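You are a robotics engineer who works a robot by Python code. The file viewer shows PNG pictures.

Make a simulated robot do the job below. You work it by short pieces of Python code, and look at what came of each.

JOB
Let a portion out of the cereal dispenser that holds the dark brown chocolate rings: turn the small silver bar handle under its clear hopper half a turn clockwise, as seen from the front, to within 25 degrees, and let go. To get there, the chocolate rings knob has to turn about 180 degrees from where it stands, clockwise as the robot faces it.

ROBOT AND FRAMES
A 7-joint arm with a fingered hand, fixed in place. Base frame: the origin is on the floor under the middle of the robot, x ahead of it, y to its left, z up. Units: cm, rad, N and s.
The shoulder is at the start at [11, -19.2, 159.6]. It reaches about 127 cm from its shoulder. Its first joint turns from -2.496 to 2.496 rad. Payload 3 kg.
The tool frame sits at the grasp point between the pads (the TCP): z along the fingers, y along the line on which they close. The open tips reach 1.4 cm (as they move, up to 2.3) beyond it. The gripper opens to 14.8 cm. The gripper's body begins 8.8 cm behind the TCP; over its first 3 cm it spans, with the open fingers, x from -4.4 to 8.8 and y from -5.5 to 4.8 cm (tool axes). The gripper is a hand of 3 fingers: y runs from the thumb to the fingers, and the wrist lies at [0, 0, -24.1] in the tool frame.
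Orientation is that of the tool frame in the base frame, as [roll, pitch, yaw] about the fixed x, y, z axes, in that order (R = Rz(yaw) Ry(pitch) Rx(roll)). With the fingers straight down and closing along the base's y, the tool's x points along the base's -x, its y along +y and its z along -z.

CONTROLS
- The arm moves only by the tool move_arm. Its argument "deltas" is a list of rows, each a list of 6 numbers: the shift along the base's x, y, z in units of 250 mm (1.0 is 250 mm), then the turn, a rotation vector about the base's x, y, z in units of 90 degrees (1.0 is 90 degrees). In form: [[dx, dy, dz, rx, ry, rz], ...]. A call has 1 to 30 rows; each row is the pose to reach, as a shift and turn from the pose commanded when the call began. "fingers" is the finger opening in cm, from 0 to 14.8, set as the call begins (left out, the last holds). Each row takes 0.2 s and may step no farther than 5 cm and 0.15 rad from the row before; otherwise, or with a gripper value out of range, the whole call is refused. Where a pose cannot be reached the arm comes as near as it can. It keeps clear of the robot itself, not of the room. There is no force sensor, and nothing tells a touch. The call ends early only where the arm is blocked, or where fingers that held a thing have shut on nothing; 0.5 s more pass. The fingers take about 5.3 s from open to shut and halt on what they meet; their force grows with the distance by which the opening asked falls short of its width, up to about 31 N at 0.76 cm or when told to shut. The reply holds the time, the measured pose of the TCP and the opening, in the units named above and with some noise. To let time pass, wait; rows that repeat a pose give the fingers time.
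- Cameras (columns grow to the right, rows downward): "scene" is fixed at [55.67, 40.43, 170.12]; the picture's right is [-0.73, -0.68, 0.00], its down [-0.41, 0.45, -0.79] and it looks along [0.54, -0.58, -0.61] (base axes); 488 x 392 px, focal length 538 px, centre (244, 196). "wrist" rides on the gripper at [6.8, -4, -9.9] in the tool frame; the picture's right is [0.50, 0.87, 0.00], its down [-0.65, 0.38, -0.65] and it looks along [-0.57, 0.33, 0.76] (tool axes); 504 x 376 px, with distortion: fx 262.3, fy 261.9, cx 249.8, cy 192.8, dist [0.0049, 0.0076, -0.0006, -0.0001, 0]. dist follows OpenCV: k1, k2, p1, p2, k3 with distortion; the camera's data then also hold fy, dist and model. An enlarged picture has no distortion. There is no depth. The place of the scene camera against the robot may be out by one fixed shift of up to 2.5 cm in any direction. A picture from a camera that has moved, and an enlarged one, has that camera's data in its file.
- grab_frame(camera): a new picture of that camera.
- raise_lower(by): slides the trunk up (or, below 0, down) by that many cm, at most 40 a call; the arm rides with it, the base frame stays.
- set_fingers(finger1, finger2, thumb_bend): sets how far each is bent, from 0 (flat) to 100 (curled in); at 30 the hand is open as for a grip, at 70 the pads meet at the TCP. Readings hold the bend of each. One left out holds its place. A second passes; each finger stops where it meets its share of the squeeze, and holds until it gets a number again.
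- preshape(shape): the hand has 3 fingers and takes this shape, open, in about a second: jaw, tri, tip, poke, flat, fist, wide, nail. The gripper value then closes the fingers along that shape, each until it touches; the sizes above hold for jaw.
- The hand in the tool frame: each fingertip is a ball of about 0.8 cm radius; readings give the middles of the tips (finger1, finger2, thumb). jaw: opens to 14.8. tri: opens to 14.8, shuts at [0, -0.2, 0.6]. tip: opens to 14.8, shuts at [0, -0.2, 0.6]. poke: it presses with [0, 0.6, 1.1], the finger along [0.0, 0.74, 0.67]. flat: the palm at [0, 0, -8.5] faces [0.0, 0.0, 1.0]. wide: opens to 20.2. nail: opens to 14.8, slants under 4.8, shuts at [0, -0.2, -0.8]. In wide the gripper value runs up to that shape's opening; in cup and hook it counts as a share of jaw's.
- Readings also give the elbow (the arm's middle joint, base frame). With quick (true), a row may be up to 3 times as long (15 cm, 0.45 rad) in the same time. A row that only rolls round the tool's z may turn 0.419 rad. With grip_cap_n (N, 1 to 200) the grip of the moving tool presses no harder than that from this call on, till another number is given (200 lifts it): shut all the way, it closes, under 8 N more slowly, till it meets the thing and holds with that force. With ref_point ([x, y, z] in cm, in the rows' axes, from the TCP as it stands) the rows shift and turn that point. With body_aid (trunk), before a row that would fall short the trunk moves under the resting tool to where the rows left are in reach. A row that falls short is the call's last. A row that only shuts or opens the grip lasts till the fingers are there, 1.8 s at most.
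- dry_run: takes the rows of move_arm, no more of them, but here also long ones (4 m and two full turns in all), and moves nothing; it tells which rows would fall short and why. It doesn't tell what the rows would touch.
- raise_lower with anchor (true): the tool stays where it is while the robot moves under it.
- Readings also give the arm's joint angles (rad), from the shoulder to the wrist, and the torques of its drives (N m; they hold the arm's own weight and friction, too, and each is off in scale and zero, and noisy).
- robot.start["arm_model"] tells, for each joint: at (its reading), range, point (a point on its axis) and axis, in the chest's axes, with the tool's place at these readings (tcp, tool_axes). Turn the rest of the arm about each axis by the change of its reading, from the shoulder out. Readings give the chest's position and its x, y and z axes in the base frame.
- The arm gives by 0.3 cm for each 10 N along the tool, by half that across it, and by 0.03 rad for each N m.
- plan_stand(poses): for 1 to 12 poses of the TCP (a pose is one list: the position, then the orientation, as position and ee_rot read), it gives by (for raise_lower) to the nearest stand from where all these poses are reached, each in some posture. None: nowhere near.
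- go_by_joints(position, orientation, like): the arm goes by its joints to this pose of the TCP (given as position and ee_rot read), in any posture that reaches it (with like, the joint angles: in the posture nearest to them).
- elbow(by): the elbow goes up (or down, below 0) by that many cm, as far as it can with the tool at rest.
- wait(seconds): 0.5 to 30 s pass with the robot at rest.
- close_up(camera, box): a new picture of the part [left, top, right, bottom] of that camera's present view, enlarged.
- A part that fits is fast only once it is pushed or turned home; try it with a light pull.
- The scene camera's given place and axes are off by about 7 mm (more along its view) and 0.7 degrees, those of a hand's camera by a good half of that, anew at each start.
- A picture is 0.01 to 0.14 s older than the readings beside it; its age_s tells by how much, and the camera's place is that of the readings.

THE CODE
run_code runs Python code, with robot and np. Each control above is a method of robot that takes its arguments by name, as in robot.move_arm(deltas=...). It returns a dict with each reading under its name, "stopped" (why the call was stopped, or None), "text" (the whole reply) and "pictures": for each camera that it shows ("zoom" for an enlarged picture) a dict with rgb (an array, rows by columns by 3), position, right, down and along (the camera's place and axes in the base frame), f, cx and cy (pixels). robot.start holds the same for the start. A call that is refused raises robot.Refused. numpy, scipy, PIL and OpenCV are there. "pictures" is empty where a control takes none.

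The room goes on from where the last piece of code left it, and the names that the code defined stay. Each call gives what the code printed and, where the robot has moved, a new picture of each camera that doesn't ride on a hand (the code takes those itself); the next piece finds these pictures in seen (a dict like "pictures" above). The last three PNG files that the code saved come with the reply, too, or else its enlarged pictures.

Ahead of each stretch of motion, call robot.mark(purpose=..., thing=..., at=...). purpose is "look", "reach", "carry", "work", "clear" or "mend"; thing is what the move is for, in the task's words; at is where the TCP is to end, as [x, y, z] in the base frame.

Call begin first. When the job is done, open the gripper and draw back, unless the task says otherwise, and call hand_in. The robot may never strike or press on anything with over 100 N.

Request:
begin()

```text
The code runs in /workdir/runs/start0.
time_s: 0.0
position: [87.55, -23.27, 133.72]
ee_rot: [3.14, -0.002, -3.142]
opening: 14.79
shape: jaw
bend: [30.0, 30.0, 30.0]
fingertips: [[7.11, 4.08, 0.6], [-7.09, 4.09, 0.6], [-0.04, -8.21, 0.63]]
joint angles: [0.747, 0.649, -0.435, 0.068, 0.325, -0.689, -1.325]
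joint torques: [-3.0, 24.79, 3.78, 3.0, -0.15, -0.51, -0.07]
elbow: [62.22, -29.13, 158.82]
trunk travel left (down, up): [-71.3, 17.7]
chest position: [0.27, -0.15, 151.09]
chest axes: [[1.0, -0.0002, -0.0022], [0.0002, 1.0, 0.0018], [0.0022, -0.0018, 1.0]]
at 0 s; pictures: scene
```

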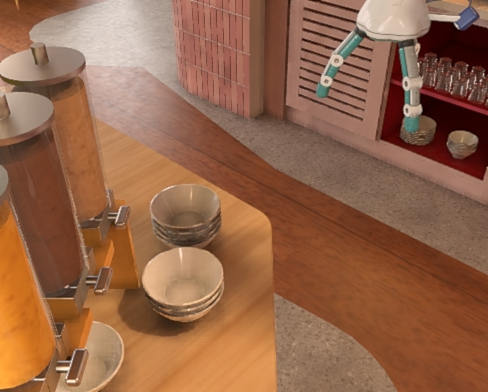

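```python
from PIL import Image
import json
print(robot.start.keys())
print(robot.start['arm_model'])
def save(p,name,s=1):
    im=Image.fromarray(np.asarray(p['rgb']).astype(np.uint8))
    if s!=1: im=im.resize((int(im.width*s),int(im.height*s)),Image.LANCZOS)
    im.save(name)
def info(p): print({k:v for k,v in p.items() if k!='rgb'}, np.asarray(p['rgb']).shape)
s0=robot.grab_frame(camera='scene')['pictures']['scene']; info(s0); save(s0,'s0.png',2)
w0=robot.grab_frame(camera='wrist')['pictures']['wrist']; info(w0); save(w0,'w0.png',2)
z0=robot.close_up(camera='scene',box=[20,180,200,392])['pictures']['zoom']; info(z0); save(z0,'z0.png',2)
```

```text
dict_keys(['stopped', 'text', 'time_s', 'position', 'ee_rot', 'opening', 'shape', 'bend', 'fingertips', 'joint angles', 'joint torques', 'elbow', 'trunk travel left (down, up)', 'chest position', 'chest axes', 'pictures', 'arm_model'])
{'at': [0.74735, 0.64944, -0.43424, 0.06737, 0.32515, -0.68906, -1.3247], 'range': [[-2.46091, 2.46091], [-0.41888, 0.64577], [-0.62832, 0.62832], [-0.29671, 0.64577], [-2.86234, 2.86234], [-0.68068, 0.68068], [-3.00197, 3.00197]], 'point': [[10.64, -18.92, 8.57], [19.83, -27.43, -8.37], [32.44, -34.55, -2.74], [61.83, -28.94, 7.81], [68.6, -27.23, 11.62], [86.88, -22.69, 7.23], [86.9, -22.7, 1.23]], 'axis': [[0.0022, -0.0018, -1.0], [-2.039, -2.2006, -0.0007], [0.5448, -0.5042, -1.8572], [0.3235, -3.8226, 1.1327], [0.8515, 0.2139, 0.4787], [0.7264, -2.9107, 0.0085], [0.0033, -0.0021, -1.0]], 'slides': [False, False, False, False, False, False, False], 'tcp': [86.96, -22.74, -16.84], 'tool_axes': [[-1.0, 0.0015, -0.0033], [0.0015, 1.0, -0.0021], [0.0033, -0.0021, -1.0]]}
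{'position': array([ 55.67,  40.43, 170.12]), 'right': array([-0.7349, -0.6782,  0.    ]), 'down': array([-0.4125,  0.4471, -0.7937]), 'along': array([ 0.5383, -0.5833, -0.6083]), 'f': 538.5, 'cx': 244.0, 'cy': 196.0, 'age_s': 0.07} (392, 488, 3)
{'position': array([ 80.75, -27.26, 143.56]), 'right': array([-0.4991,  0.8666,  0.0023]), 'down': array([0.6573, 0.3768, 0.6527]), 'along': array([ 0.5647,  0.3273, -0.7576]), 'f': 262.3, 'cx': 249.8, 'cy': 192.8, 'fy': 261.9, 'dist': array([ 0.0049,  0.0076, -0.0006, -0.0001,  0.    ]), 'model': 'radial', 'age_s': 0.047} (376, 504, 3)
{'position': array([ 55.67,  40.43, 170.12]), 'right': array([-0.7349, -0.6782,  0.    ]), 'down': array([-0.4125,  0.4471, -0.7937]), 'along': array([ 0.5383, -0.5833, -0.6083]), 'f': 995.7, 'cx': 451.2, 'cy': 29.6, 'age_s': 0.07} (392, 488, 3)
at 0 s; pictures: s0.png, w0.png, z0.png
```

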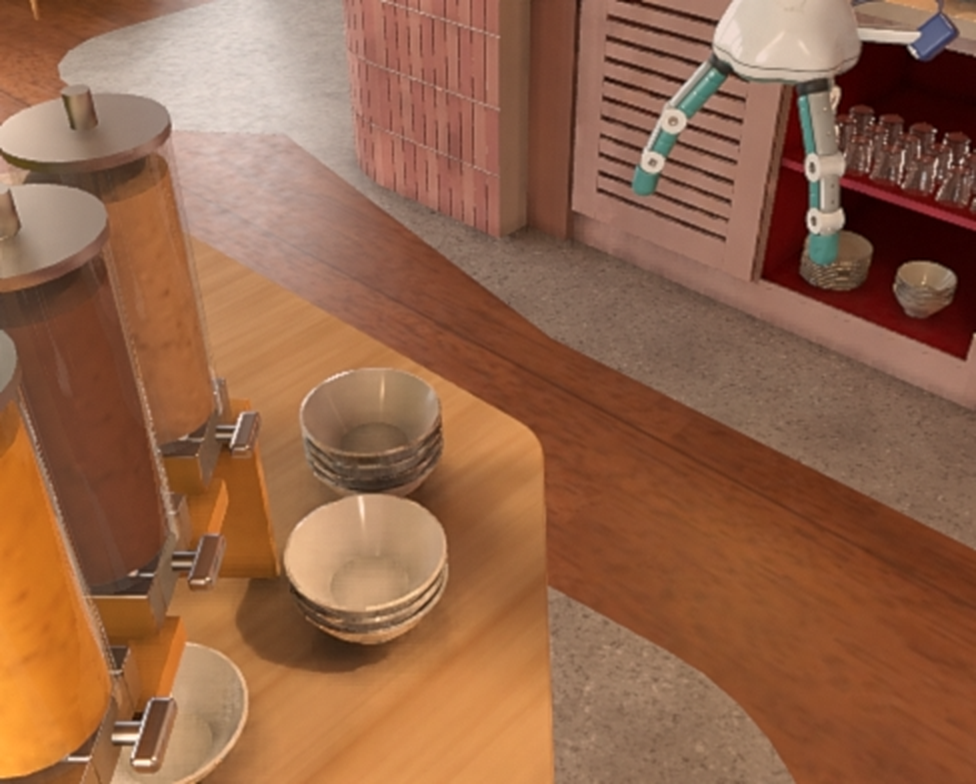

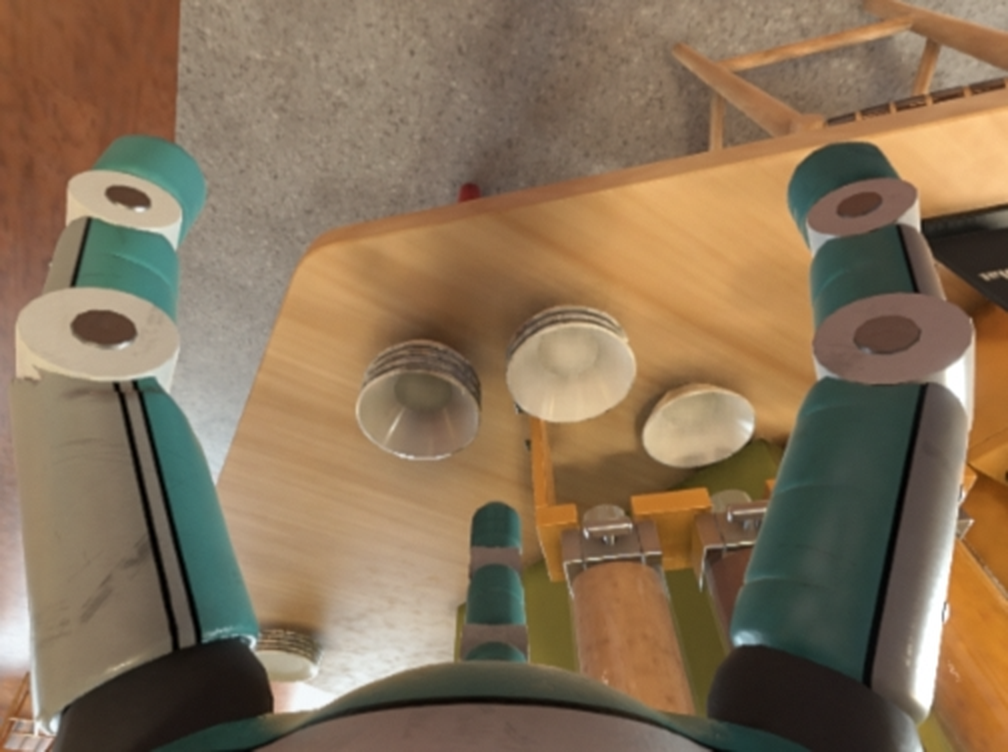

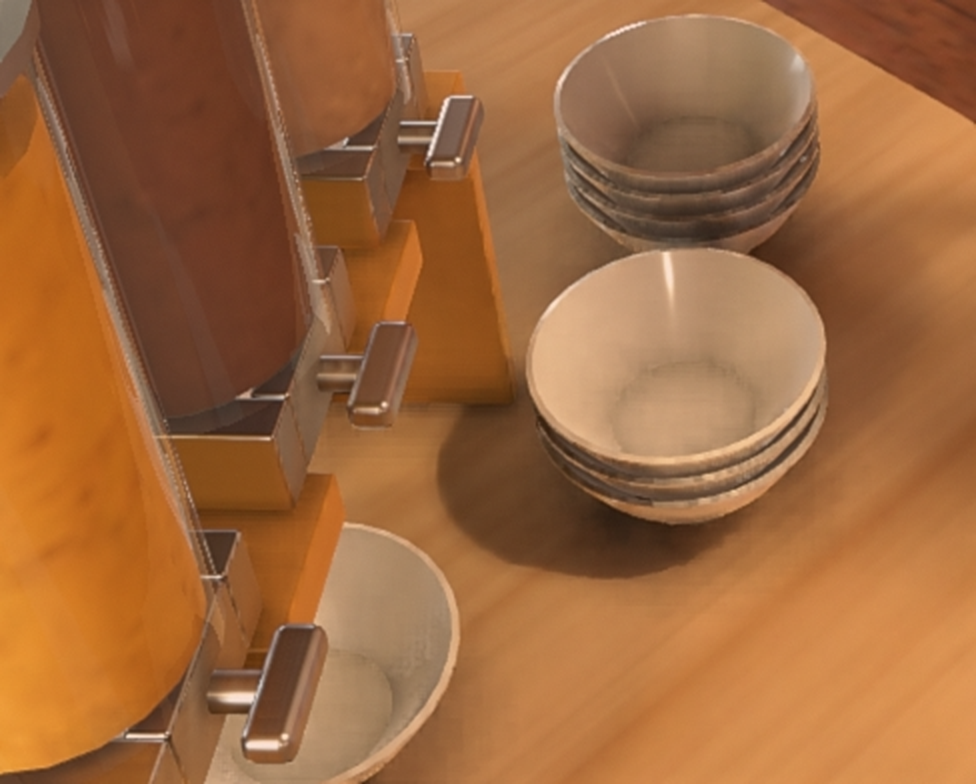

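```python
z1=robot.close_up(camera='wrist',box=[260,180,420,300])['pictures']['zoom']; info(z1); save(z1,'z1.png',2)
z2=robot.close_up(camera='scene',box=[60,245,142,311])['pictures']['zoom']; info(z2); save(z2,'z2.png',2)
z3=robot.close_up(camera='scene',box=[75,180,157,246])['pictures']['zoom']; info(z3); save(z3,'z3.png',2)
```

```text
{'position': array([ 80.75, -27.26, 143.56]), 'right': array([-0.4991,  0.8666,  0.0023]), 'down': array([0.6573, 0.3768, 0.6527]), 'along': array([ 0.5647,  0.3273, -0.7576]), 'f': 822.1, 'cx': -29.9, 'cy': 40.0, 'age_s': 0.047} (376, 504, 3)
{'position': array([ 55.67,  40.43, 170.12]), 'right': array([-0.7349, -0.6782,  0.    ]), 'down': array([-0.4125,  0.4471, -0.7937]), 'along': array([ 0.5383, -0.5833, -0.6083]), 'f': 3198.4, 'cx': 1093.3, 'cy': -291.0, 'age_s': 0.07} (392, 488, 3)
{'position': array([ 55.67,  40.43, 170.12]), 'right': array([-0.7349, -0.6782,  0.    ]), 'down': array([-0.4125,  0.4471, -0.7937]), 'along': array([ 0.5383, -0.5833, -0.6083]), 'f': 3198.4, 'cx': 1004.2, 'cy': 95.0, 'age_s': 0.07} (392, 488, 3)
at 0 s; pictures: z1.png, z2.png, z3.png
```

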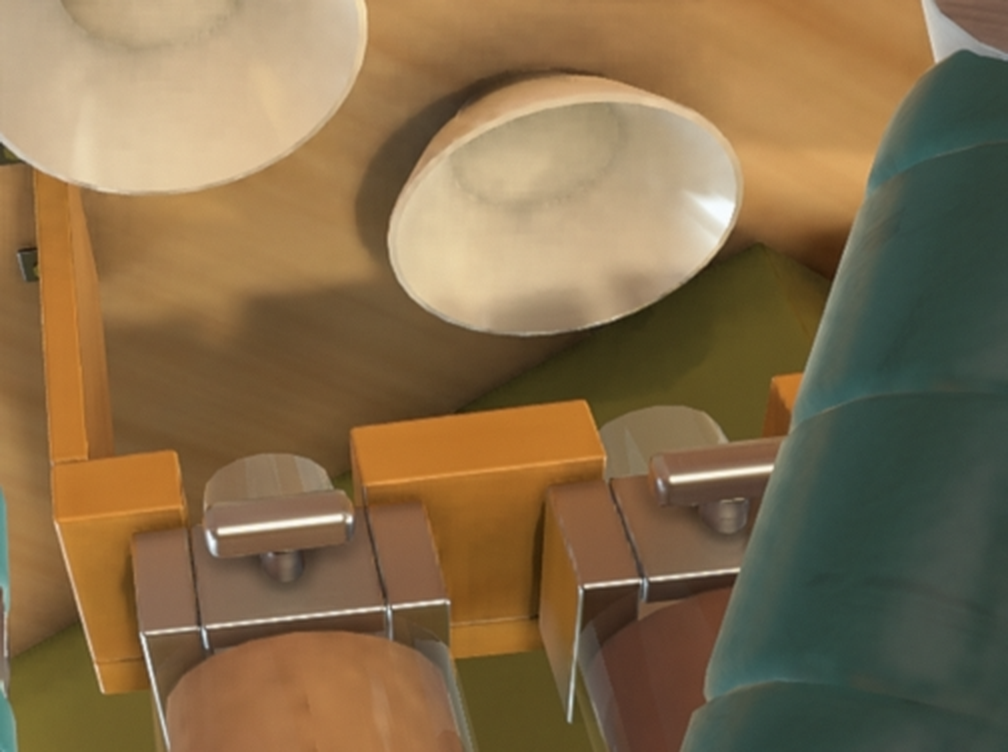

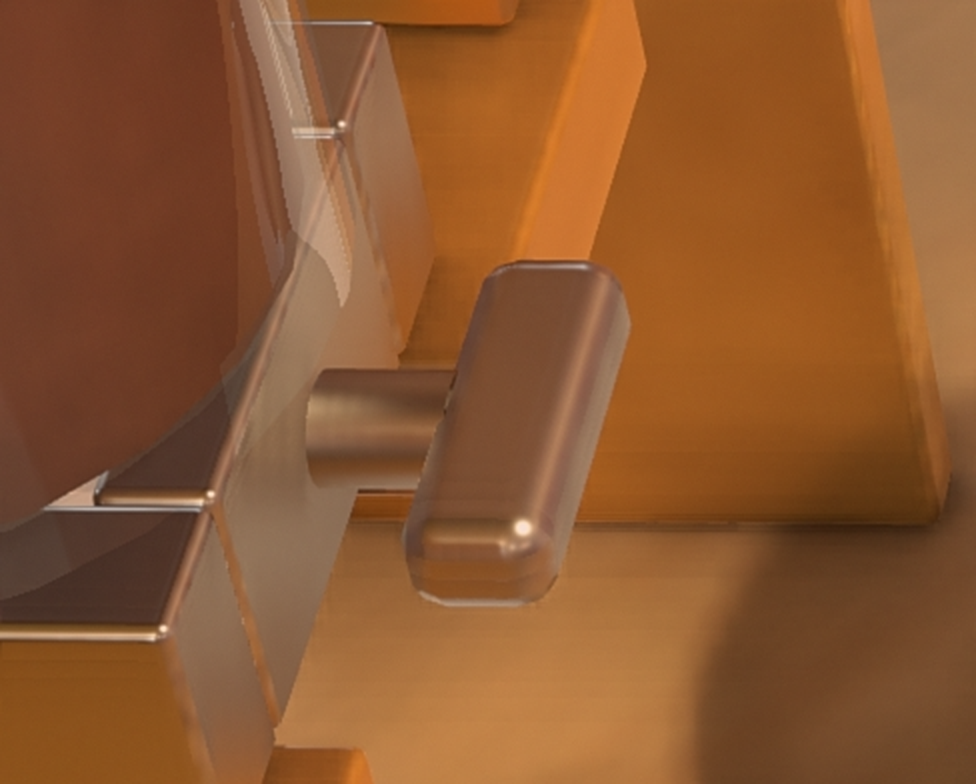

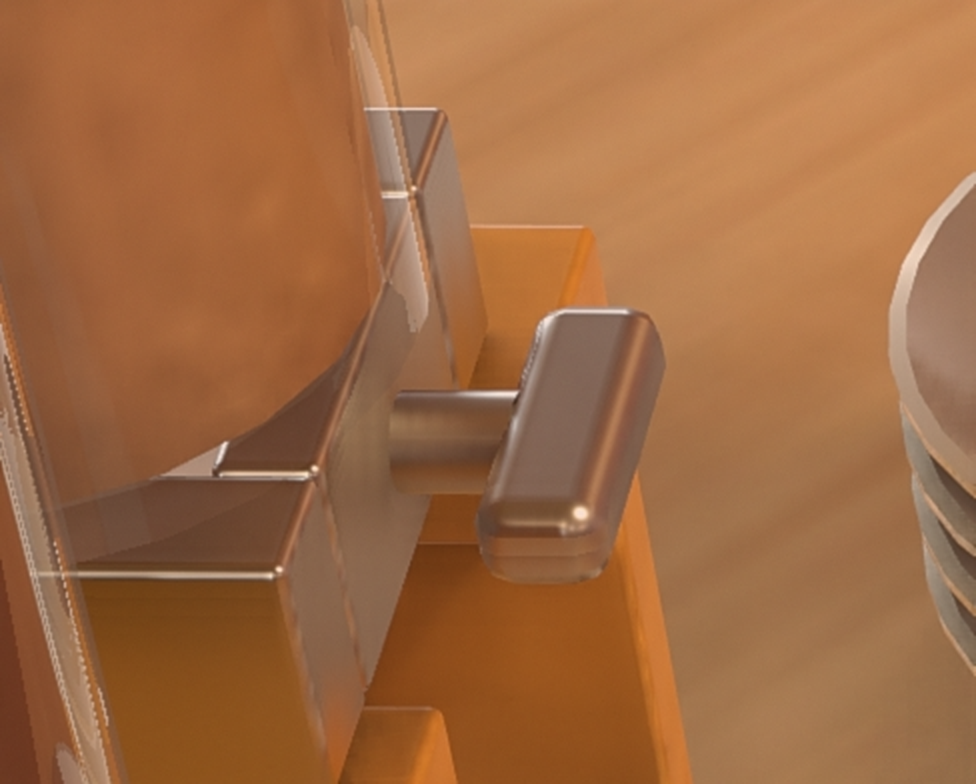

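```python
def ray(p,u,v,s=2):
    u=(u+0.5)/s-0.5; v=(v+0.5)/s-0.5
    d=p['along']+p['right']*(u-p['cx'])/p['f']+p['down']*(v-p['cy'])/p.get('fy',p['f'])
    return np.array(p['position'],float), d/np.linalg.norm(d)
def tri(rs):
    A=np.zeros((3,3));b=np.zeros(3)
    for o,d in rs:
        M=np.eye(3)-np.outer(d,d);A+=M;b+=M@o
    x=np.linalg.solve(A,b)
    return x,[round(float(np.linalg.norm(np.cross(x-o,d))),2) for o,d in rs]
def proj(p,X,s=2):
    d=np.array(X)-p['position']; z=d@p['along']
    return np.array([(p['cx']+p['f']*(d@p['right'])/z+0.5)*s-0.5,(p['cy']+p.get('fy',p['f'])*(d@p['down'])/z+0.5)*s-0.5])
np.set_printoptions(precision=3,suppress=True)
for n,a,b in [('R c1',(z1,140,633),(z3,441,111)),('R c2',(z1,205,626),(z3,414,191)),('R c3',(z1,388,606),(z3,315,472)),('R c4',(z1,449,601),(z3,279,572)),
 ('M c1',(z1,581,587),(z2,380,25)),('M c2',(z1,642,580),(z2,342,128)),('R h',(z1,280,524),(z3,570,445)),('M h',(z1,727,473),(z2,517,432)),('R stem',(z1,283,563),(z3,393,442)),('M stem',(z1,727,517),(z2,315,428))]:
    print(n,*tri([ray(*a),ray(*b)]))
def onz(r,z):
    o,d=r; return o+d*(z-o[2])/d[2]
```

```text
R c1 [120.049   2.522 115.612] [0.97, 0.97]
R c2 [118.563   3.997 115.75 ] [1.02, 1.02]
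R c3 [114.724   8.375 115.677] [0.97, 0.97]
R c4 [113.486   9.83  115.665] [0.92, 0.92]
M c1 [110.798  12.888 115.61 ] [0.86, 0.86]
M c2 [109.578  14.258 115.614] [0.87, 0.87]
R h [114.803   4.535 113.819] [0.91, 0.91]
M h [105.753  14.842 113.68 ] [0.77, 0.77]
R stem [116.67    6.104 113.728] [0.94, 0.94]
M stem [107.374  16.519 113.806] [0.83, 0.83]
at 0 s; pictures: none, as the robot has not moved
```

```python
z4=robot.close_up(camera='scene',box=[300,0,488,151])['pictures']['zoom']; info(z4); save(z4,'z4.png',2)
z5=robot.close_up(camera='scene',box=[40,310,142,392])['pictures']['zoom']; info(z5); save(z5,'z5.png',2)
z6=robot.close_up(camera='scene',box=[0,30,200,191])['pictures']['zoom']; info(z6); save(z6,'z6.png',2)
for n,a,b in [('stack near',(w0,571,371),(s0,366,553)),('stack far',(w0,419,414),(s0,371,412))]:
    print(n,*tri([ray(*a),ray(*b)]))
```

```text
{'position': array([ 55.67,  40.43, 170.12]), 'right': array([-0.735, -0.678,  0.   ]), 'down': array([-0.412,  0.447, -0.794]), 'along': array([ 0.538, -0.583, -0.608]), 'f': 1397.8, 'cx': -145.4, 'cy': 508.8, 'age_s': 0.07} (392, 488, 3)
{'position': array([ 55.67,  40.43, 170.12]), 'right': array([-0.735, -0.678,  0.   ]), 'down': array([-0.412,  0.447, -0.794]), 'along': array([ 0.538, -0.583, -0.608]), 'f': 2574.3, 'cx': 975.4, 'cy': -545.0, 'age_s': 0.07} (392, 488, 3)
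{'position': array([ 55.67,  40.43, 170.12]), 'right': array([-0.735, -0.678,  0.   ]), 'down': array([-0.412,  0.447, -0.794]), 'along': array([ 0.538, -0.583, -0.608]), 'f': 1311.1, 'cx': 594.1, 'cy': 404.2, 'age_s': 0.07} (392, 488, 3)
stack near [109.086  -2.165  99.348] [0.93, 0.93]
stack far [121.848 -14.511 101.183] [1.05, 1.05]
at 0 s; pictures: z4.png, z5.png, z6.png
```

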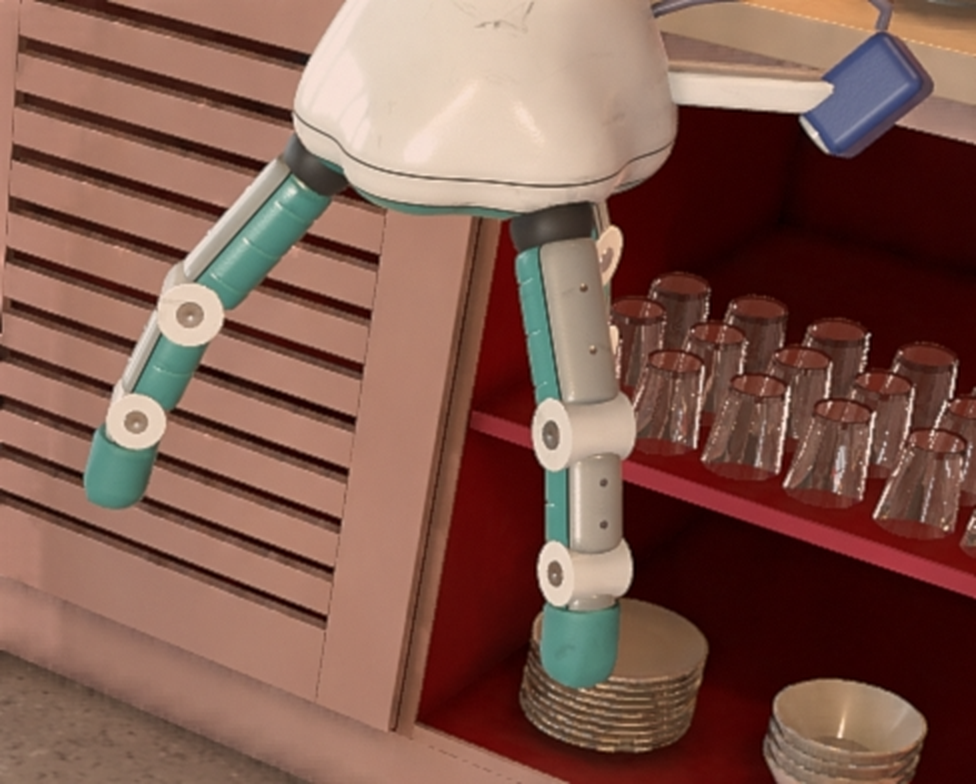

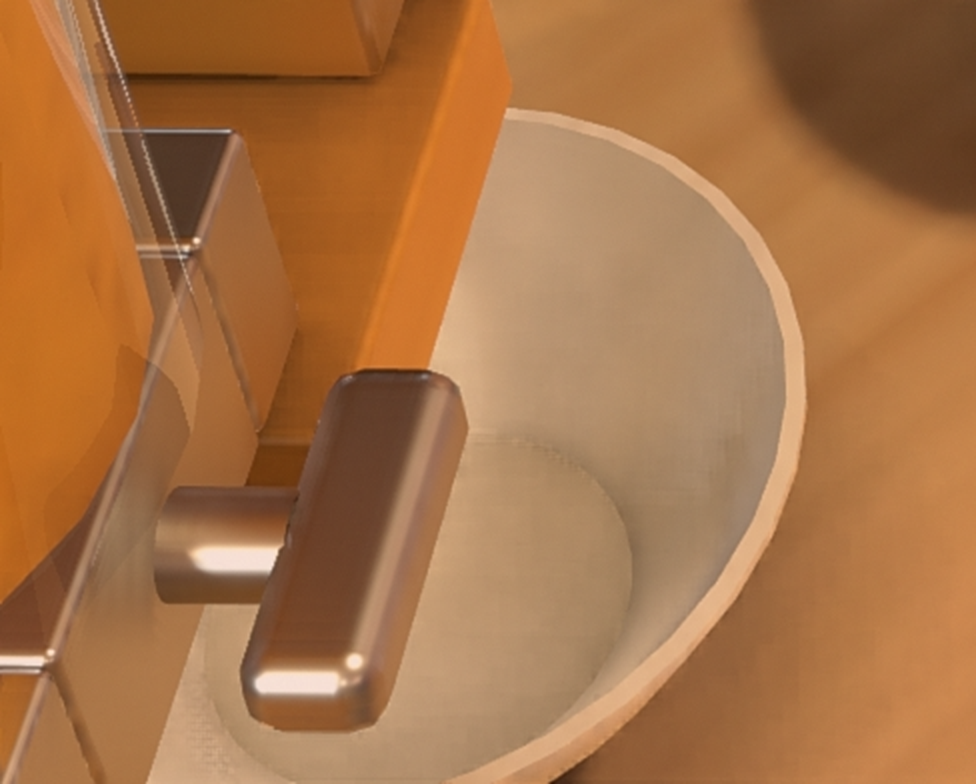

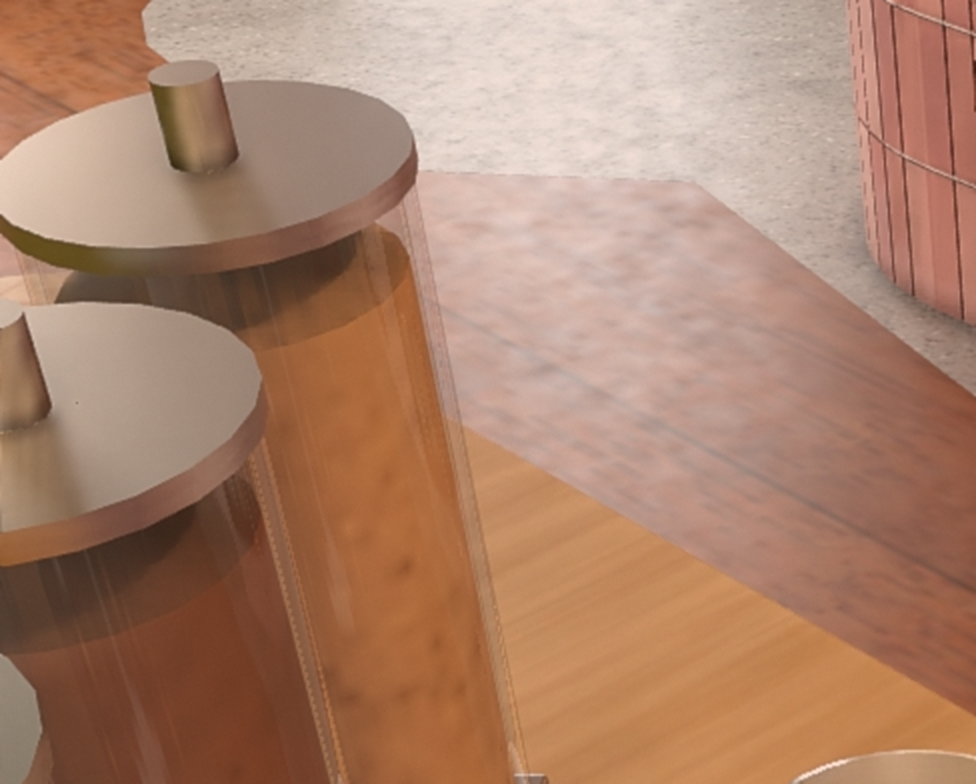

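```python
from scipy.spatial.transform import Rotation as Rot
st=robot.start
def Rof(r): return Rot.from_euler('xyz',r['ee_rot']).as_matrix()
R0=Rof(st);p0=np.array(st['position'])
tips=[p0+R0@np.array(t) for t in st['fingertips']]
for t in tips: print(t,proj(z4,t), proj(w0,t))
print('cam',proj(z4,w0['position']))
for t,uv in [(tips[0],(578,655)),(tips[1],(115,480))]:
    o,d=ray(z4,*uv); e=(t-o)-d*((t-o)@d); print('shift needed',e,np.linalg.norm(e))
# epipolar gap
a=ray(z1,642,580);b=ray(z2,342,128);n=np.cross(a[1],b[1]);n/=np.linalg.norm(n);print(n,(a[0]-b[0])@n)
# bowl
from scipy.optimize import least_squares
rim_w=[(388,240),(410,190),(470,130),(540,98),(610,90),(690,115),(742,185),(715,262),(640,310),(530,335),(440,315)]
rim_s=[(510,108),(610,128),(700,180),(780,285),(806,390),(785,520),(700,640),(590,735)]
def f(x):
    return [np.linalg.norm(onz(ray(z1,*q),x[2])[:2]-x[:2])-x[3] for q in rim_w]+[np.linalg.norm(onz(ray(z5,*q),x[2])[:2]-x[:2])-x[3] for q in rim_s]
r=least_squares(f,[108,18,95,7]);print(r.x,r.fun)
```

```text
[ 80.44  -19.186 133.141] [589.84  720.266] [860.956 185.816]
[ 94.64  -19.182 133.112] [130.835 541.047] [501.345 538.513]
[ 87.585 -31.479 133.077] [576.34  473.261] [143.096 188.103]
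cam [820.655 228.472]
shift needed [-0.861  0.443 -1.367] 1.674998537820402
shift needed [-0.903  0.273 -1.473] 1.749468474635149
[-0.705 -0.009 -0.709] 1.7417724534447878
[110.34   18.97   96.537   6.917] [-0.158 -0.12   0.381  0.721  0.762  0.452  0.437  0.496 -0.026 -0.397
 -0.572  0.773  0.474  0.027 -0.473 -0.659 -0.681 -0.787 -0.65 ]
at 0 s; pictures: none, as the robot has not moved
```

```python
sh=np.array([-0.93,0.36,-1.48])
def rs(p,u,v,s=2):
    o,d=ray(p,u,v,s); return o+sh,d
P={}
for n,a,b in [('R c1',(z1,140,633),(z3,441,111)),('R c2',(z1,205,626),(z3,414,191)),('R c3',(z1,388,606),(z3,315,472)),('R c4',(z1,449,601),(z3,279,572)),
 ('M c1',(z1,581,587),(z2,380,25)),('M c2',(z1,642,580),(z2,342,128)),('R h',(z1,280,524),(z3,570,445)),('M h',(z1,727,473),(z2,517,432)),('R stem',(z1,283,563),(z3,393,442)),('M stem',(z1,727,517),(z2,315,428)),('stack near',(w0,571,371),(s0,366,553))]:
    P[n],e=tri([ray(*a),rs(*b)]);print(n,P[n],e)
H=P['M h']
print('ends',onz(ray(z1,205,532),H[2]),onz(ray(z1,355,516),H[2]))
def f(x):
    return [np.linalg.norm(onz(ray(z1,*q),x[2])[:2]-x[:2])-x[3] for q in rim_w]+[np.linalg.norm(onz(rs(z5,*q),x[2])[:2]-x[:2])-x[3] for q in rim_s]
r=least_squares(f,[108,18,95,7]);print(r.x,r.fun)
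am=st['arm_model']
C=np.array(st['chest axes']).T; cp=np.array(st['chest position'])
def fk(q,dz=0,allp=False):
    R=np.eye(3);t=np.zeros(3);pts=[]
    for i in range(7):
        ax=np.array(am['axis'][i]);pt=np.array(am['point'][i])
        pts.append(cp+[0,0,dz]+C@(R@pt+t))
        Ri=Rot.from_rotvec(ax*(q[i]-am['at'][i])).as_matrix()
        t=R@(pt-Ri@pt)+t;R=R@Ri
    p=cp+[0,0,dz]+C@(R@np.array(am['tcp'])+t);Rt=C@R@np.array(am['tool_axes']).T
    return (p,Rt,pts) if allp else (p,Rt)
print(fk(st['joint angles'],allp=True))
yaw=np.radians(42.3)
A=np.array([np.cos(yaw),np.sin(yaw),0])
def Rtool(roll,A=A):
    # roll 0: tool y up
    y=np.array([0,0,1.]);y=y-A*(y@A);y/=np.linalg.norm(y);x=np.cross(y,A)
    return np.c_[x,y,A]@Rot.from_rotvec([0,0,roll]).as_matrix()
def eul(R): return Rot.from_matrix(R).as_euler('xyz')
for roll in [0,np.pi]:
    print(roll,np.degrees(Rot.from_matrix(Rtool(roll)@R0.T).magnitude()))
print(robot.plan_stand(poses=[list(H-A*d)+list(eul(Rtool(r))) for d in (0.5,12) for r in (0,np.pi/2,np.pi,-np.pi/2)])['text'])
```

```text
R c1 [119.775   2.773 114.725] [0.1, 0.1]
R c2 [118.286   4.263 114.862] [0.15, 0.15]
R c3 [114.426   8.687 114.792] [0.1, 0.1]
R c4 [113.178  10.157 114.785] [0.06, 0.06]
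M c1 [110.468  13.247 114.739] [0.0, 0.0]
M c2 [109.237  14.631 114.749] [0.02, 0.02]
R h [114.532   4.841 112.903] [0.05, 0.05]
M h [105.395  15.262 112.804] [0.06, 0.06]
R stem [116.394   6.404 112.823] [0.08, 0.08]
M stem [107.016  16.925 112.939] [0.01, 0.01]
stack near [108.922  -1.821  98.14 ] [0.16, 0.16]
ends [116.133   3.074 112.804] [113.027   6.724 112.804]
[110.257  19.936  95.546   7.231] [ 0.085 -0.148 -0.005  0.104 -0.009 -0.413 -0.249  0.192  0.03   0.025
 -0.049 -0.03   0.005 -0.051 -0.055  0.067  0.233  0.136  0.131]
(array([ 87.22 , -22.752, 133.993]), array([[-1.   , -0.001,  0.002],
       [-0.001,  1.   ,  0.   ],
       [-0.002,  0.   , -1.   ]]), [array([ 10.925, -19.088, 159.603]), array([ 20.079, -27.566, 142.627]), array([ 32.708, -34.699, 148.198]), array([ 62.126, -29.067, 158.656]), array([ 68.897, -27.351, 162.463]), array([ 87.162, -22.761, 158.063]), array([ 87.176, -22.756, 152.063])])
0 99.36659026210934
3.141592653589793 146.89338916311033
solution.py:74: UserWarning: Gimbal lock detected. Setting third angle to zero since it is not possible to uniquely determine all angles.
by: -30.0
at 0 s; pictures: scene
```

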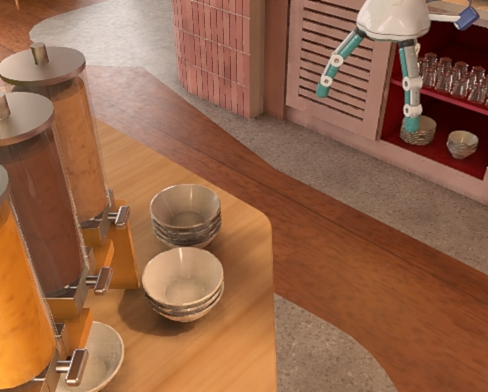

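```python
rng=np.array(am['range'])
def ik(p,R,dz,q0,w=0.02):
    mid=rng.mean(1);half=(rng[:,1]-rng[:,0])/2
    def f(q):
        pp,RR=fk(q,dz)
        u=(q-mid)/half
        return np.r_[pp-p,30*Rot.from_matrix(RR@R.T).as_rotvec(),w*(q-q0)/half,0.1*u**3]
    r=least_squares(f,np.clip(q0,rng[:,0]+1e-3,rng[:,1]-1e-3),bounds=(rng[:,0],rng[:,1]))
    return r.x,np.linalg.norm(r.fun[:6])
q0=np.array(st['joint angles'])
from scipy.spatial.transform import Slerp
for dz in [0,-10,-15,-20,-25,-30,-35]:
  for roll in [0]:
    q=q0.copy();sl=Slerp([0,1],Rot.from_matrix([R0,Rtool(roll)]));worst=0
    for t in np.linspace(0,1,12):
        q,e=ik(p0+(H-A*12-p0)*t,sl(t).as_matrix(),dz*t,q);worst=max(worst,e)
    qa=q.copy()
    q,e=ik(H,Rtool(roll),dz,q)
    print(dz,roll,round(worst,2),qa,q,round(e,2),fk(q,dz,True)[2][3])
```

```text
0 0 0.46 [ 0.361  0.203 -0.231  0.307  0.969 -0.324 -1.21 ] [-0.106  0.364  0.023 -0.089  2.334 -0.34  -2.618] 0.74 [ 65.843 -11.352 124.007]
-10 0 0.46 [ 0.809  0.272 -0.51   0.057  1.229 -0.19  -1.917] [ 0.023  0.352 -0.037  0.139  1.481 -0.233 -1.501] 0.0 [ 65.72  -14.676 112.49 ]
-15 0 0.46 [ 0.839  0.313 -0.545  0.035  1.302 -0.168 -1.899] [ 0.247  0.363 -0.234  0.195  0.931 -0.237 -1.042] 0.0 [ 65.998 -14.891 110.343]
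-20 0 0.46 [ 0.856  0.363 -0.572  0.022  1.363 -0.153 -1.827] [ 0.261  0.367 -0.277  0.257  0.653 -0.287 -0.735] 0.0 [ 65.697 -13.049 106.409]
-25 0 0.46 [ 0.865  0.422 -0.588  0.015  1.419 -0.143 -1.714] [ 0.393  0.451 -0.341  0.115  0.951 -0.191 -1.02 ] 0.0 [ 67.77  -17.482 112.126]
-30 0 0.46 [ 0.867  0.486 -0.593  0.009  1.476 -0.14  -1.581] [ 0.236  0.408 -0.283  0.298  0.501 -0.347 -0.473] 0.0 [ 67.079 -11.727 101.413]
-35 0 0.46 [-0.27   0.392  0.329  0.426  1.119 -0.425 -0.058] [-0.247  0.441  0.153  0.301  0.91  -0.371 -0.413] 0.0 [ 67.844 -11.114  99.633]
at 0 s; pictures: none, as the robot has not moved
```

```python
for uv in [(320,235),(500,195),(700,155),(1000,100)]: print('table',onz(ray(w0,*uv),89.5))
for uv in [(540,440),(552,780)]: print('table s',onz(rs(s0,*uv),89.5))
for uv in [(678,48),(868,3)]: print('chair feet',onz(ray(w0,*uv),0))
z7=robot.close_up(camera='wrist',box=[304,0,504,150])['pictures']['zoom']; save(z7,'z7.png',2)
def rows(poses,pc,Rc):
    return [list(map(float,np.r_[(p-pc)/25,Rot.from_matrix(R@Rc.T).as_rotvec()/(np.pi/2)])) for p,R in poses]
def ease(t): return t*t*(3-2*t)
def path(pa,Ra,pb,Rb,n,e=lambda t:0.5*t+0.5*ease(t)):
    sl=Slerp([0,1],Rot.from_matrix([Ra,Rb]))
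    return [(pa+(pb-pa)*e(t),sl(min(1,e(t))).as_matrix()) for t in np.linspace(0,1,n+1)[1:]]
Rg=Rtool(0)
ps=path(p0,R0,H-A*9,Rg,16)+path(H-A*9,Rg,H,Rg,3)+[(H,Rtool(a)) for a in np.linspace(0,np.pi,9)[1:]]
print(robot.dry_run(deltas=rows(ps,p0,R0))['text'])
ps2=[(p+[0,0,20],R) for p,R in path(p0-[0,0,20],R0,H-A*9,Rg,16)+path(H-A*9,Rg,H,Rg,3)+[(H,Rtool(a)) for a in np.linspace(0,np.pi,9)[1:]]]
print(robot.dry_run(deltas=rows(ps2,p0,R0))['text'])
```

```text
table [111.954 -31.766  89.5  ]
table [ 98.394 -16.963  89.5  ]
table [85.124 -1.838 89.5  ]
table [67.627 18.796 89.5  ]
table s [114.401 -32.532  89.5  ]
table s [85.423 -0.151 89.5  ]
chair feet [77.238 18.797  0.   ]
chair feet [49.782 49.499  0.   ]
would fall short: row 25 (row 25: the arm can't take that pose from this posture; short by 0.1 cm and 5.568 rad; another posture of the arm reaches the last pose; with body_aid the robot looks for a place from which the rows are in reach)
fingertips at the last pose, as now bent (base frame): [[110.5, 10.6, 108.8], [100.9, 21.1, 108.8], [105.7, 15.8, 121.1]]
would fall short: row 25 (row 25: the arm can't take that pose from this posture; short by 0.1 cm and 5.201 rad; another posture of the arm reaches the last pose; with body_aid the robot looks for a place from which the rows are in reach)
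fingertips at the last pose, as now bent (base frame): [[110.5, 10.6, 128.8], [100.9, 21.1, 128.8], [105.7, 15.8, 141.1]]
at 0 s; pictures: scene, z7.png
```

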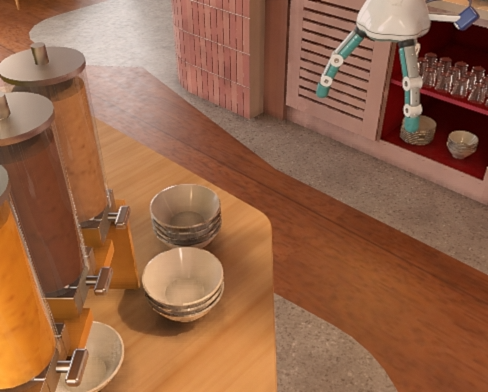

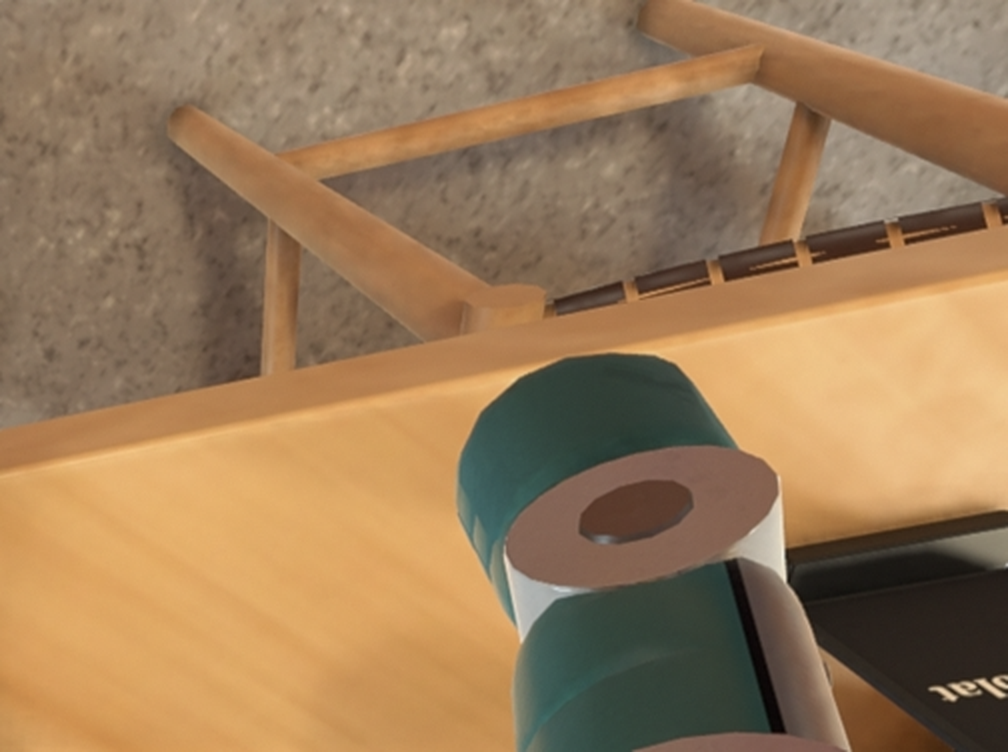

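```python
Rg=Rtool(np.pi)
for dz in [0,10,20,30]:
    ps2=[(p+[0,0,dz],R) for p,R in path(p0-[0,0,dz],R0,H-A*9,Rg,16)+path(H-A*9,Rg,H+A*1.5,Rg,2)+[(H+A*1.5,Rtool(np.pi+a)) for a in np.linspace(0,np.pi+0.3,10)[1:]]+[(H-A*12,Rtool(0))]]
    print(dz,robot.dry_run(deltas=rows(ps2,p0,R0))['text'])
for dz in [0,-10,-20,-30]:
    for qi in ([0.3,0.6,-0.3,0,-0.5,0.2,-2.3],):
        q,e=ik(H,Rg,dz,np.array(qi));print(dz,q,e,fk(q,dz,True)[2][3])
print(robot.plan_stand(poses=[list(H-A*d)+list(eul(Rtool(r))) for d in (0.5,12) for r in (0,np.pi)])['text'])
```

```text
0 would fall short: row 4, 5, 6, 7, 8, 9, 10, 11, 12, 13, 14, 15, 16, 17, 18, 19, 20, 21, 22, 23 (row 4: joint 3, 6 at its end (1 is at the shoulder); short by 2.3 cm and 0.157 rad; another posture of the arm reaches the last pose; with body_aid the robot looks for a place from which the rows are in reach)
fingertips at the last pose, as now bent (base frame): [[92.1, 13.0, 117.0], [101.6, 2.5, 117.0], [96.8, 7.8, 104.7]]
10 would fall short: row 4, 5, 6, 7, 8, 9, 10, 11, 12, 13, 14, 15, 16, 17, 18, 19, 20, 21, 22 (row 4: joint 3, 6 at its end (1 is at the shoulder); short by 1.8 cm and 0.122 rad; another posture of the arm reaches the last pose; with body_aid the robot looks for a place from which the rows are in reach)
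fingertips at the last pose, as now bent (base frame): [[92.1, 13.0, 127.0], [101.6, 2.5, 127.0], [96.8, 7.8, 114.7]]
20 would fall short: row 4, 5, 6, 7, 8, 9, 10, 11, 12, 13, 14, 15, 16, 17, 18, 19, 20, 21 (row 4: joint 3, 6 at its end (1 is at the shoulder); short by 1.3 cm and 0.087 rad; another posture of the arm reaches the last pose; with body_aid the robot looks for a place from which the rows are in reach)
fingertips at the last pose, as now bent (base frame): [[92.1, 13.0, 137.0], [101.6, 2.5, 137.0], [96.8, 7.8, 124.7]]
30 would fall short: row 4, 5, 6, 7, 8, 9, 10, 11, 12, 13, 14, 15, 16, 17, 18, 19, 20 (row 4: joint 3, 6 at its end (1 is at the shoulder); short by 0.9 cm and 0.052 rad; another posture of the arm reaches the last pose; with body_aid the robot looks for a place from which the rows are in reach)
fingertips at the last pose, as now bent (base frame): [[92.1, 13.0, 147.0], [101.6, 2.5, 147.0], [96.8, 7.8, 134.7]]
0 [-0.116  0.369 -0.158  0.057 -1.123  0.118 -2.195] 1.299036161027098 [ 63.319   0.285 125.237]
-10 [-0.316  0.367 -0.028  0.111 -1.527  0.124 -1.646] 2.1923860716619078e-05 [ 62.121   3.028 114.296]
-20 [-0.491  0.407  0.106  0.101 -1.624  0.149 -1.432] 4.0144387992283986e-05 [ 62.586   4.785 109.854]
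-30 [-0.519  0.451  0.133  0.09  -1.798  0.164 -1.251] 8.293705595972108e-05 [ 63.492   5.252 105.899]
by: -20.0
at 0 s; pictures: scene
```

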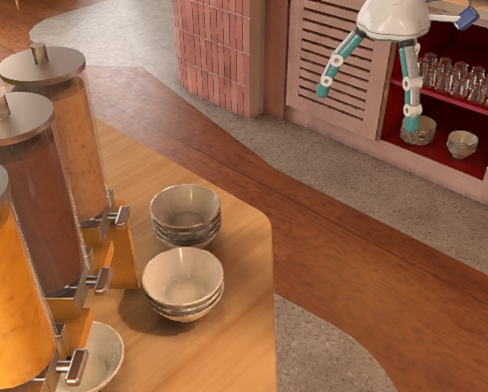

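```python
def rows(poses,pc,Rc):
    out=[];prev=np.zeros(3)
    for p,R in poses:
        v=Rot.from_matrix(R@Rc.T).as_rotvec();n=np.linalg.norm(v)
        if n>1e-6:
            v2=v*(n-2*np.pi)/n
            if np.linalg.norm(v2-prev)<np.linalg.norm(v-prev): v=v2
        prev=v
        out.append(list(map(float,np.r_[(p-pc)/25,v/(np.pi/2)])))
    return out
Rg=Rtool(0)
for dz in [0,10,20]:
    ps2=[(p+[0,0,dz],R) for p,R in path(p0-[0,0,dz],R0,H-A*9,Rg,16)+path(H-A*9,Rg,H+A*1.5,Rg,2)+[(H+A*1.5,Rtool(a)) for a in np.linspace(0,np.pi+0.3,10)[1:]]+[(H-A*12,Rtool(np.pi))]]
    print(dz,robot.dry_run(deltas=rows(ps2,p0,R0))['text'])
```

```text
0 would fall short: row 28 (row 28: joint 4, 5 at its end (1 is at the shoulder); short by 0.9 cm and 0.017 rad; another posture of the arm reaches the last pose; with body_aid the robot looks for a place from which the rows are in reach)
fingertips at the last pose, as now bent (base frame): [[101.6, 2.6, 108.8], [92.0, 13.0, 108.8], [96.8, 7.8, 121.1]]
10 would fall short: row 28 (row 28: joint 3, 5 at its end (1 is at the shoulder); short by 5.8 cm and 0.175 rad; another posture of the arm reaches the last pose; with body_aid the robot looks for a place from which the rows are in reach)
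fingertips at the last pose, as now bent (base frame): [[101.6, 2.6, 118.8], [92.0, 13.0, 118.8], [96.8, 7.8, 131.1]]
20 would fall short: row 28 (row 28: joint 3 at its end (1 is at the shoulder); short by 9.6 cm and 0.314 rad; another posture of the arm reaches the last pose; with body_aid the robot looks for a place from which the rows are in reach)
fingertips at the last pose, as now bent (base frame): [[101.6, 2.6, 128.8], [92.0, 13.0, 128.8], [96.8, 7.8, 141.1]]
at 0 s; pictures: scene
```

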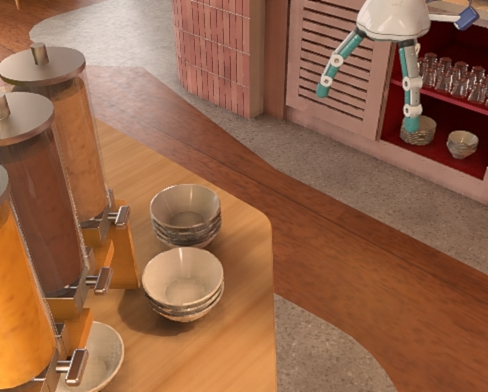

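```python
for dz in [0,5,10,15,20,25,30,35]:
    ps2=[(p+[0,0,dz],R) for p,R in path(p0-[0,0,dz],R0,H-A*8,Rg,12)+path(H-A*8,Rg,H,Rg,2)+[(H,Rtool(a)) for a in np.linspace(0,np.pi+0.05,10)[1:]]+[(H-A*d,Rtool(np.pi+0.05)) for d in (2,4,6,8,10,12,14)]]
    print(dz,robot.dry_run(deltas=rows(ps2,p0,R0))['text'].split('\n')[0])
```

```text
0 would fall short: row 30 (row 30: joint 3, 5 at its end (1 is at the shoulder); short by 1.0 cm and 0.0 rad; another posture of the arm reaches the last pose; with body_aid the robot looks for a place from which the rows are in reach)
5 would fall short: row 28, 29, 30 (row 28: joint 3, 5 at its end (1 is at the shoulder); short by 1.1 cm and 0.0 rad; another posture of the arm reaches the last pose; with body_aid the robot looks for a place from which the rows are in reach)
10 would fall short: row 27, 28, 29, 30 (row 27: joint 3, 5 at its end (1 is at the shoulder); short by 1.8 cm and 0.0 rad; another posture of the arm reaches the last pose; with body_aid the robot looks for a place from which the rows are in reach)
15 would fall short: row 26 (row 26: joint 3 at its end (1 is at the shoulder); short by 1.8 cm and 0.0 rad; another posture of the arm reaches the last pose; with body_aid the robot looks for a place from which the rows are in reach)
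20 would fall short: row 25 (row 25: joint 3 at its end (1 is at the shoulder); short by 0.6 cm and 0.0 rad; another posture of the arm reaches the last pose; with body_aid the robot looks for a place from which the rows are in reach)
25 would fall short: row 25 (row 25: joint 3 at its end (1 is at the shoulder); short by 1.7 cm and 0.0 rad; another posture of the arm reaches the last pose; with body_aid the robot looks for a place from which the rows are in reach)
30 every row is in reach
35 every row is in reach
at 0 s; pictures: scene
```

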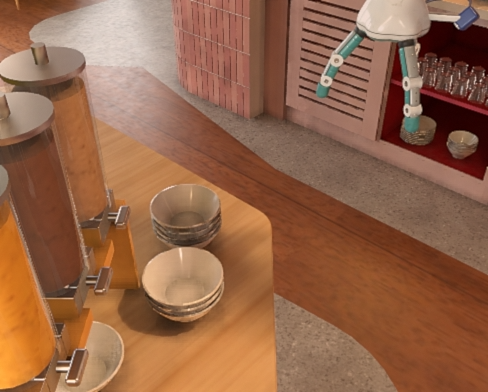

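```python
def dls(p,R,dz,q):
    q=q.copy()
    for it in range(60):
        pp,RR=fk(q,dz);e=np.r_[(p-pp)/100,Rot.from_matrix(R@RR.T).as_rotvec()]
        if np.linalg.norm(e)<1e-4:break
        J=np.zeros((6,7))
        for i in range(7):
            d=q.copy();d[i]+=1e-5;p2,R2=fk(d,dz);J[:,i]=np.r_[(p2-pp)/100,Rot.from_matrix(R2@RR.T).as_rotvec()]/1e-5
        q=np.clip(q+J.T@np.linalg.solve(J@J.T+1e-3*np.eye(6),e),rng[:,0],rng[:,1])
    return q,np.linalg.norm(e)
for dz in [-20,-30]:
    q=q0.copy()
    ps2=path(p0+[0,0,dz],R0,H-A*8,Rg,12)+path(H-A*8,Rg,H,Rg,2)+[(H,Rtool(a)) for a in np.linspace(0,np.pi+0.05,10)[1:]]+[(H-A*d,Rtool(np.pi+0.05)) for d in (2,4,6,8,10,12,14)]
    for i,(p,R) in enumerate(ps2):
        q,e=dls(p,R,dz,q)
        if i%2==1: print(dz,i+1,q,round(e,4),fk(q,dz,True)[2][3])
```

```text
-20 2 [ 0.762  0.644 -0.425  0.062  0.468 -0.641 -1.228] 0.0 [ 62.189 -30.589 138.307]
-20 4 [ 0.812  0.643 -0.448  0.041  0.664 -0.543 -1.128] 0.0001 [ 61.552 -31.77  137.807]
-20 6 [ 0.874  0.617 -0.504  0.03   0.817 -0.423 -1.057] 0.0001 [ 61.143 -32.334 134.563]
-20 8 [ 0.889  0.552 -0.555  0.038  0.859 -0.303 -1.034] 0.0 [ 61.496 -31.228 128.322]
-20 10 [ 0.834  0.456 -0.57   0.066  0.82  -0.216 -1.079] 0.0 [ 62.133 -27.861 120.079]
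-20 12 [ 0.739  0.369 -0.551  0.118  0.775 -0.189 -1.136] 0.0 [ 61.886 -22.911 112.317]
-20 14 [ 0.357  0.401 -0.322  0.162  0.856 -0.216 -0.989] 0.0001 [ 66.813 -16.181 111.025]
-20 16 [ 0.34   0.417 -0.286  0.1    1.195 -0.188 -0.622] 0.0001 [ 67.779 -17.515 112.544]
-20 18 [ 0.325  0.421 -0.267  0.048  1.539 -0.181 -0.296] 0.0 [ 68.118 -17.907 112.886]
-20 20 [ 0.339  0.423 -0.282 -0.006  1.884 -0.185  0.008] 0.0 [ 67.998 -17.762 113.264]
-20 22 [ 0.375  0.432 -0.326 -0.068  2.229 -0.204  0.322] 0.0001 [ 67.637 -17.231 114.719]
-20 24 [ 0.487  0.43  -0.407 -0.097  2.381 -0.212  0.48 ] 0.0 [ 66.313 -18.663 115.465]
-20 26 [ 0.656  0.4   -0.501 -0.087  2.328 -0.19   0.44 ] 0.0 [ 63.757 -21.994 113.962]
-20 28 [ 0.809  0.368 -0.577 -0.086  2.265 -0.175  0.392] 0.0 [ 61.07  -25.028 112.915]
-20 30 [ 0.953  0.33  -0.628 -0.09   2.166 -0.162  0.363] 0.0217 [ 58.445 -28.392 111.658]
-30 2 [ 0.757  0.646 -0.419  0.069  0.477 -0.652 -1.219] 0.0002 [ 62.195 -30.688 128.625]
-30 4 [ 0.809  0.646 -0.438  0.063  0.68  -0.572 -1.081] 0.0006 [ 61.517 -32.146 128.301]
-30 6 [ 0.868  0.638 -0.486  0.052  0.852 -0.455 -0.978] 0.0001 [ 60.823 -32.471 126.694]
-30 8 [ 0.885  0.604 -0.539  0.052  0.929 -0.331 -0.913] 0.0001 [ 60.959 -31.048 122.921]
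-30 10 [ 0.831  0.549 -0.562  0.061  0.929 -0.224 -0.904] 0.0 [ 62.029 -27.862 118.034]
-30 12 [ 0.746  0.496 -0.556  0.081  0.903 -0.161 -0.923] 0.0 [ 63.107 -24.269 113.393]
-30 14 [ 0.408  0.491 -0.356  0.106  0.896 -0.19  -0.881] 0.0 [ 67.86  -17.584 112.006]
-30 16 [ 0.378  0.499 -0.315  0.055  1.236 -0.173 -0.529] 0.0 [ 68.54  -18.379 112.832]
-30 18 [ 0.366  0.499 -0.3    0.008  1.582 -0.169 -0.212] 0.0 [ 68.767 -18.623 112.782]
-30 20 [ 0.38   0.499 -0.317 -0.041  1.93  -0.174  0.098] 0.0 [ 68.508 -18.344 112.794]
-30 22 [ 0.409  0.508 -0.358 -0.096  2.28  -0.194  0.432] 0.0001 [ 67.808 -17.508 113.978]
-30 24 [ 0.515  0.515 -0.439 -0.123  2.456 -0.206  0.616] 0.0 [ 66.209 -18.622 114.88 ]
-30 26 [ 0.684  0.498 -0.538 -0.107  2.438 -0.185  0.603] 0.0 [ 63.768 -22.032 113.52 ]
-30 28 [ 0.835  0.483 -0.619 -0.1    2.412 -0.172  0.588] 0.0 [ 61.143 -25.11  112.689]
-30 30 [ 0.969  0.457 -0.628 -0.07   2.139 -0.148  0.798] 0.1002 [ 59.69  -31.135 110.849]
at 0 s; pictures: none, as the robot has not moved
```

```python
pre=H-A*8+np.array([0,0,0.45])
robot.mark(purpose='reach',thing='silver bar handle of the chocolate rings dispenser',at=[float(v) for v in pre])
r=robot.raise_lower(by=-30);print(r['text'])
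pc=np.array(r['position']);Rc=Rof(r)
ps=path(pc,Rc,pre,Rg,16)
rw=rows(ps,pc,Rc)
d=robot.dry_run(deltas=rw)['text'];print(d)
if r['stopped'] is None and d.startswith('every row'):
    r=robot.move_arm(deltas=rw,fingers=6.0);print(r['text'])
    pc,Rc=ps[-1]
    r1=r
    w1=robot.grab_frame(camera='wrist')['pictures']['wrist'];info(w1);save(w1,'w1.png',2)
    print(pc,np.degrees(Rot.from_matrix(Rof(r)@Rc.T).as_rotvec()))
```

```text
time_s: 4.0
position: [87.63, -23.21, 103.79]
ee_rot: [3.14, -0.002, -3.142]
opening: 14.79
shape: jaw
bend: [30.0, 30.0, 30.0]
fingertips: [[7.11, 4.08, 0.6], [-7.09, 4.09, 0.6], [-0.04, -8.21, 0.63]]
joint angles: [0.742, 0.651, -0.429, 0.065, 0.328, -0.688, -1.328]
joint torques: [-2.79, 24.33, 3.58, 3.31, -0.22, -0.63, -0.11]
elbow: [62.42, -29.19, 128.99]
trunk travel left (down, up): [-41.3, 47.7]
chest position: [0.28, -0.21, 121.08]
chest axes: [[1.0, 0.0, -0.0023], [0.0, 1.0, 0.0018], [0.0023, -0.0018, 1.0]]
every row is in reach
fingertips at the last pose, as now bent (base frame): [[94.9, 15.7, 117.4], [104.5, 5.2, 117.4], [99.7, 10.4, 105.1]]
time_s: 8.4
position: [99.45, 9.97, 113.31]
ee_rot: [1.576, -0.004, 2.31]
opening: 5.94
shape: jaw
bend: [54.0, 54.0, 54.0]
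fingertips: [[3.38, 1.92, 0.63], [-3.27, 1.95, 0.63], [0.01, -3.76, 0.7]]
joint angles: [0.41, 0.295, -0.494, 0.316, 0.281, -0.339, -0.723]
joint torques: [-3.06, 25.72, -5.44, 2.21, 1.23, 0.09, -0.02]
elbow: [56.63, -10.69, 98.97]
joints allow a turn about the tool's z of: [3.665, -2.443]
trunk travel left (down, up): [-41.3, 47.7]
chest position: [0.15, -0.17, 121.02]
chest axes: [[1.0, 0.0, -0.002], [0.0, 1.0, 0.001], [0.002, -0.001, 1.0]]
{'position': array([ 87.51,   8.31, 109.34]), 'right': array([-0.33 ,  0.369,  0.869]), 'down': array([-0.04 , -0.925,  0.378]), 'along': array([0.943, 0.09 , 0.32 ]), 'f': 262.3, 'cx': 249.8, 'cy': 192.8, 'fy': 261.9, 'dist': array([ 0.005,  0.008, -0.001, -0.   ,  0.   ]), 'model': 'radial', 'age_s': 0.034} (376, 504, 3)
[ 99.478   9.878 113.254] [-0.031  0.375  0.054]
at 8 s; pictures: scene, w1.png
```

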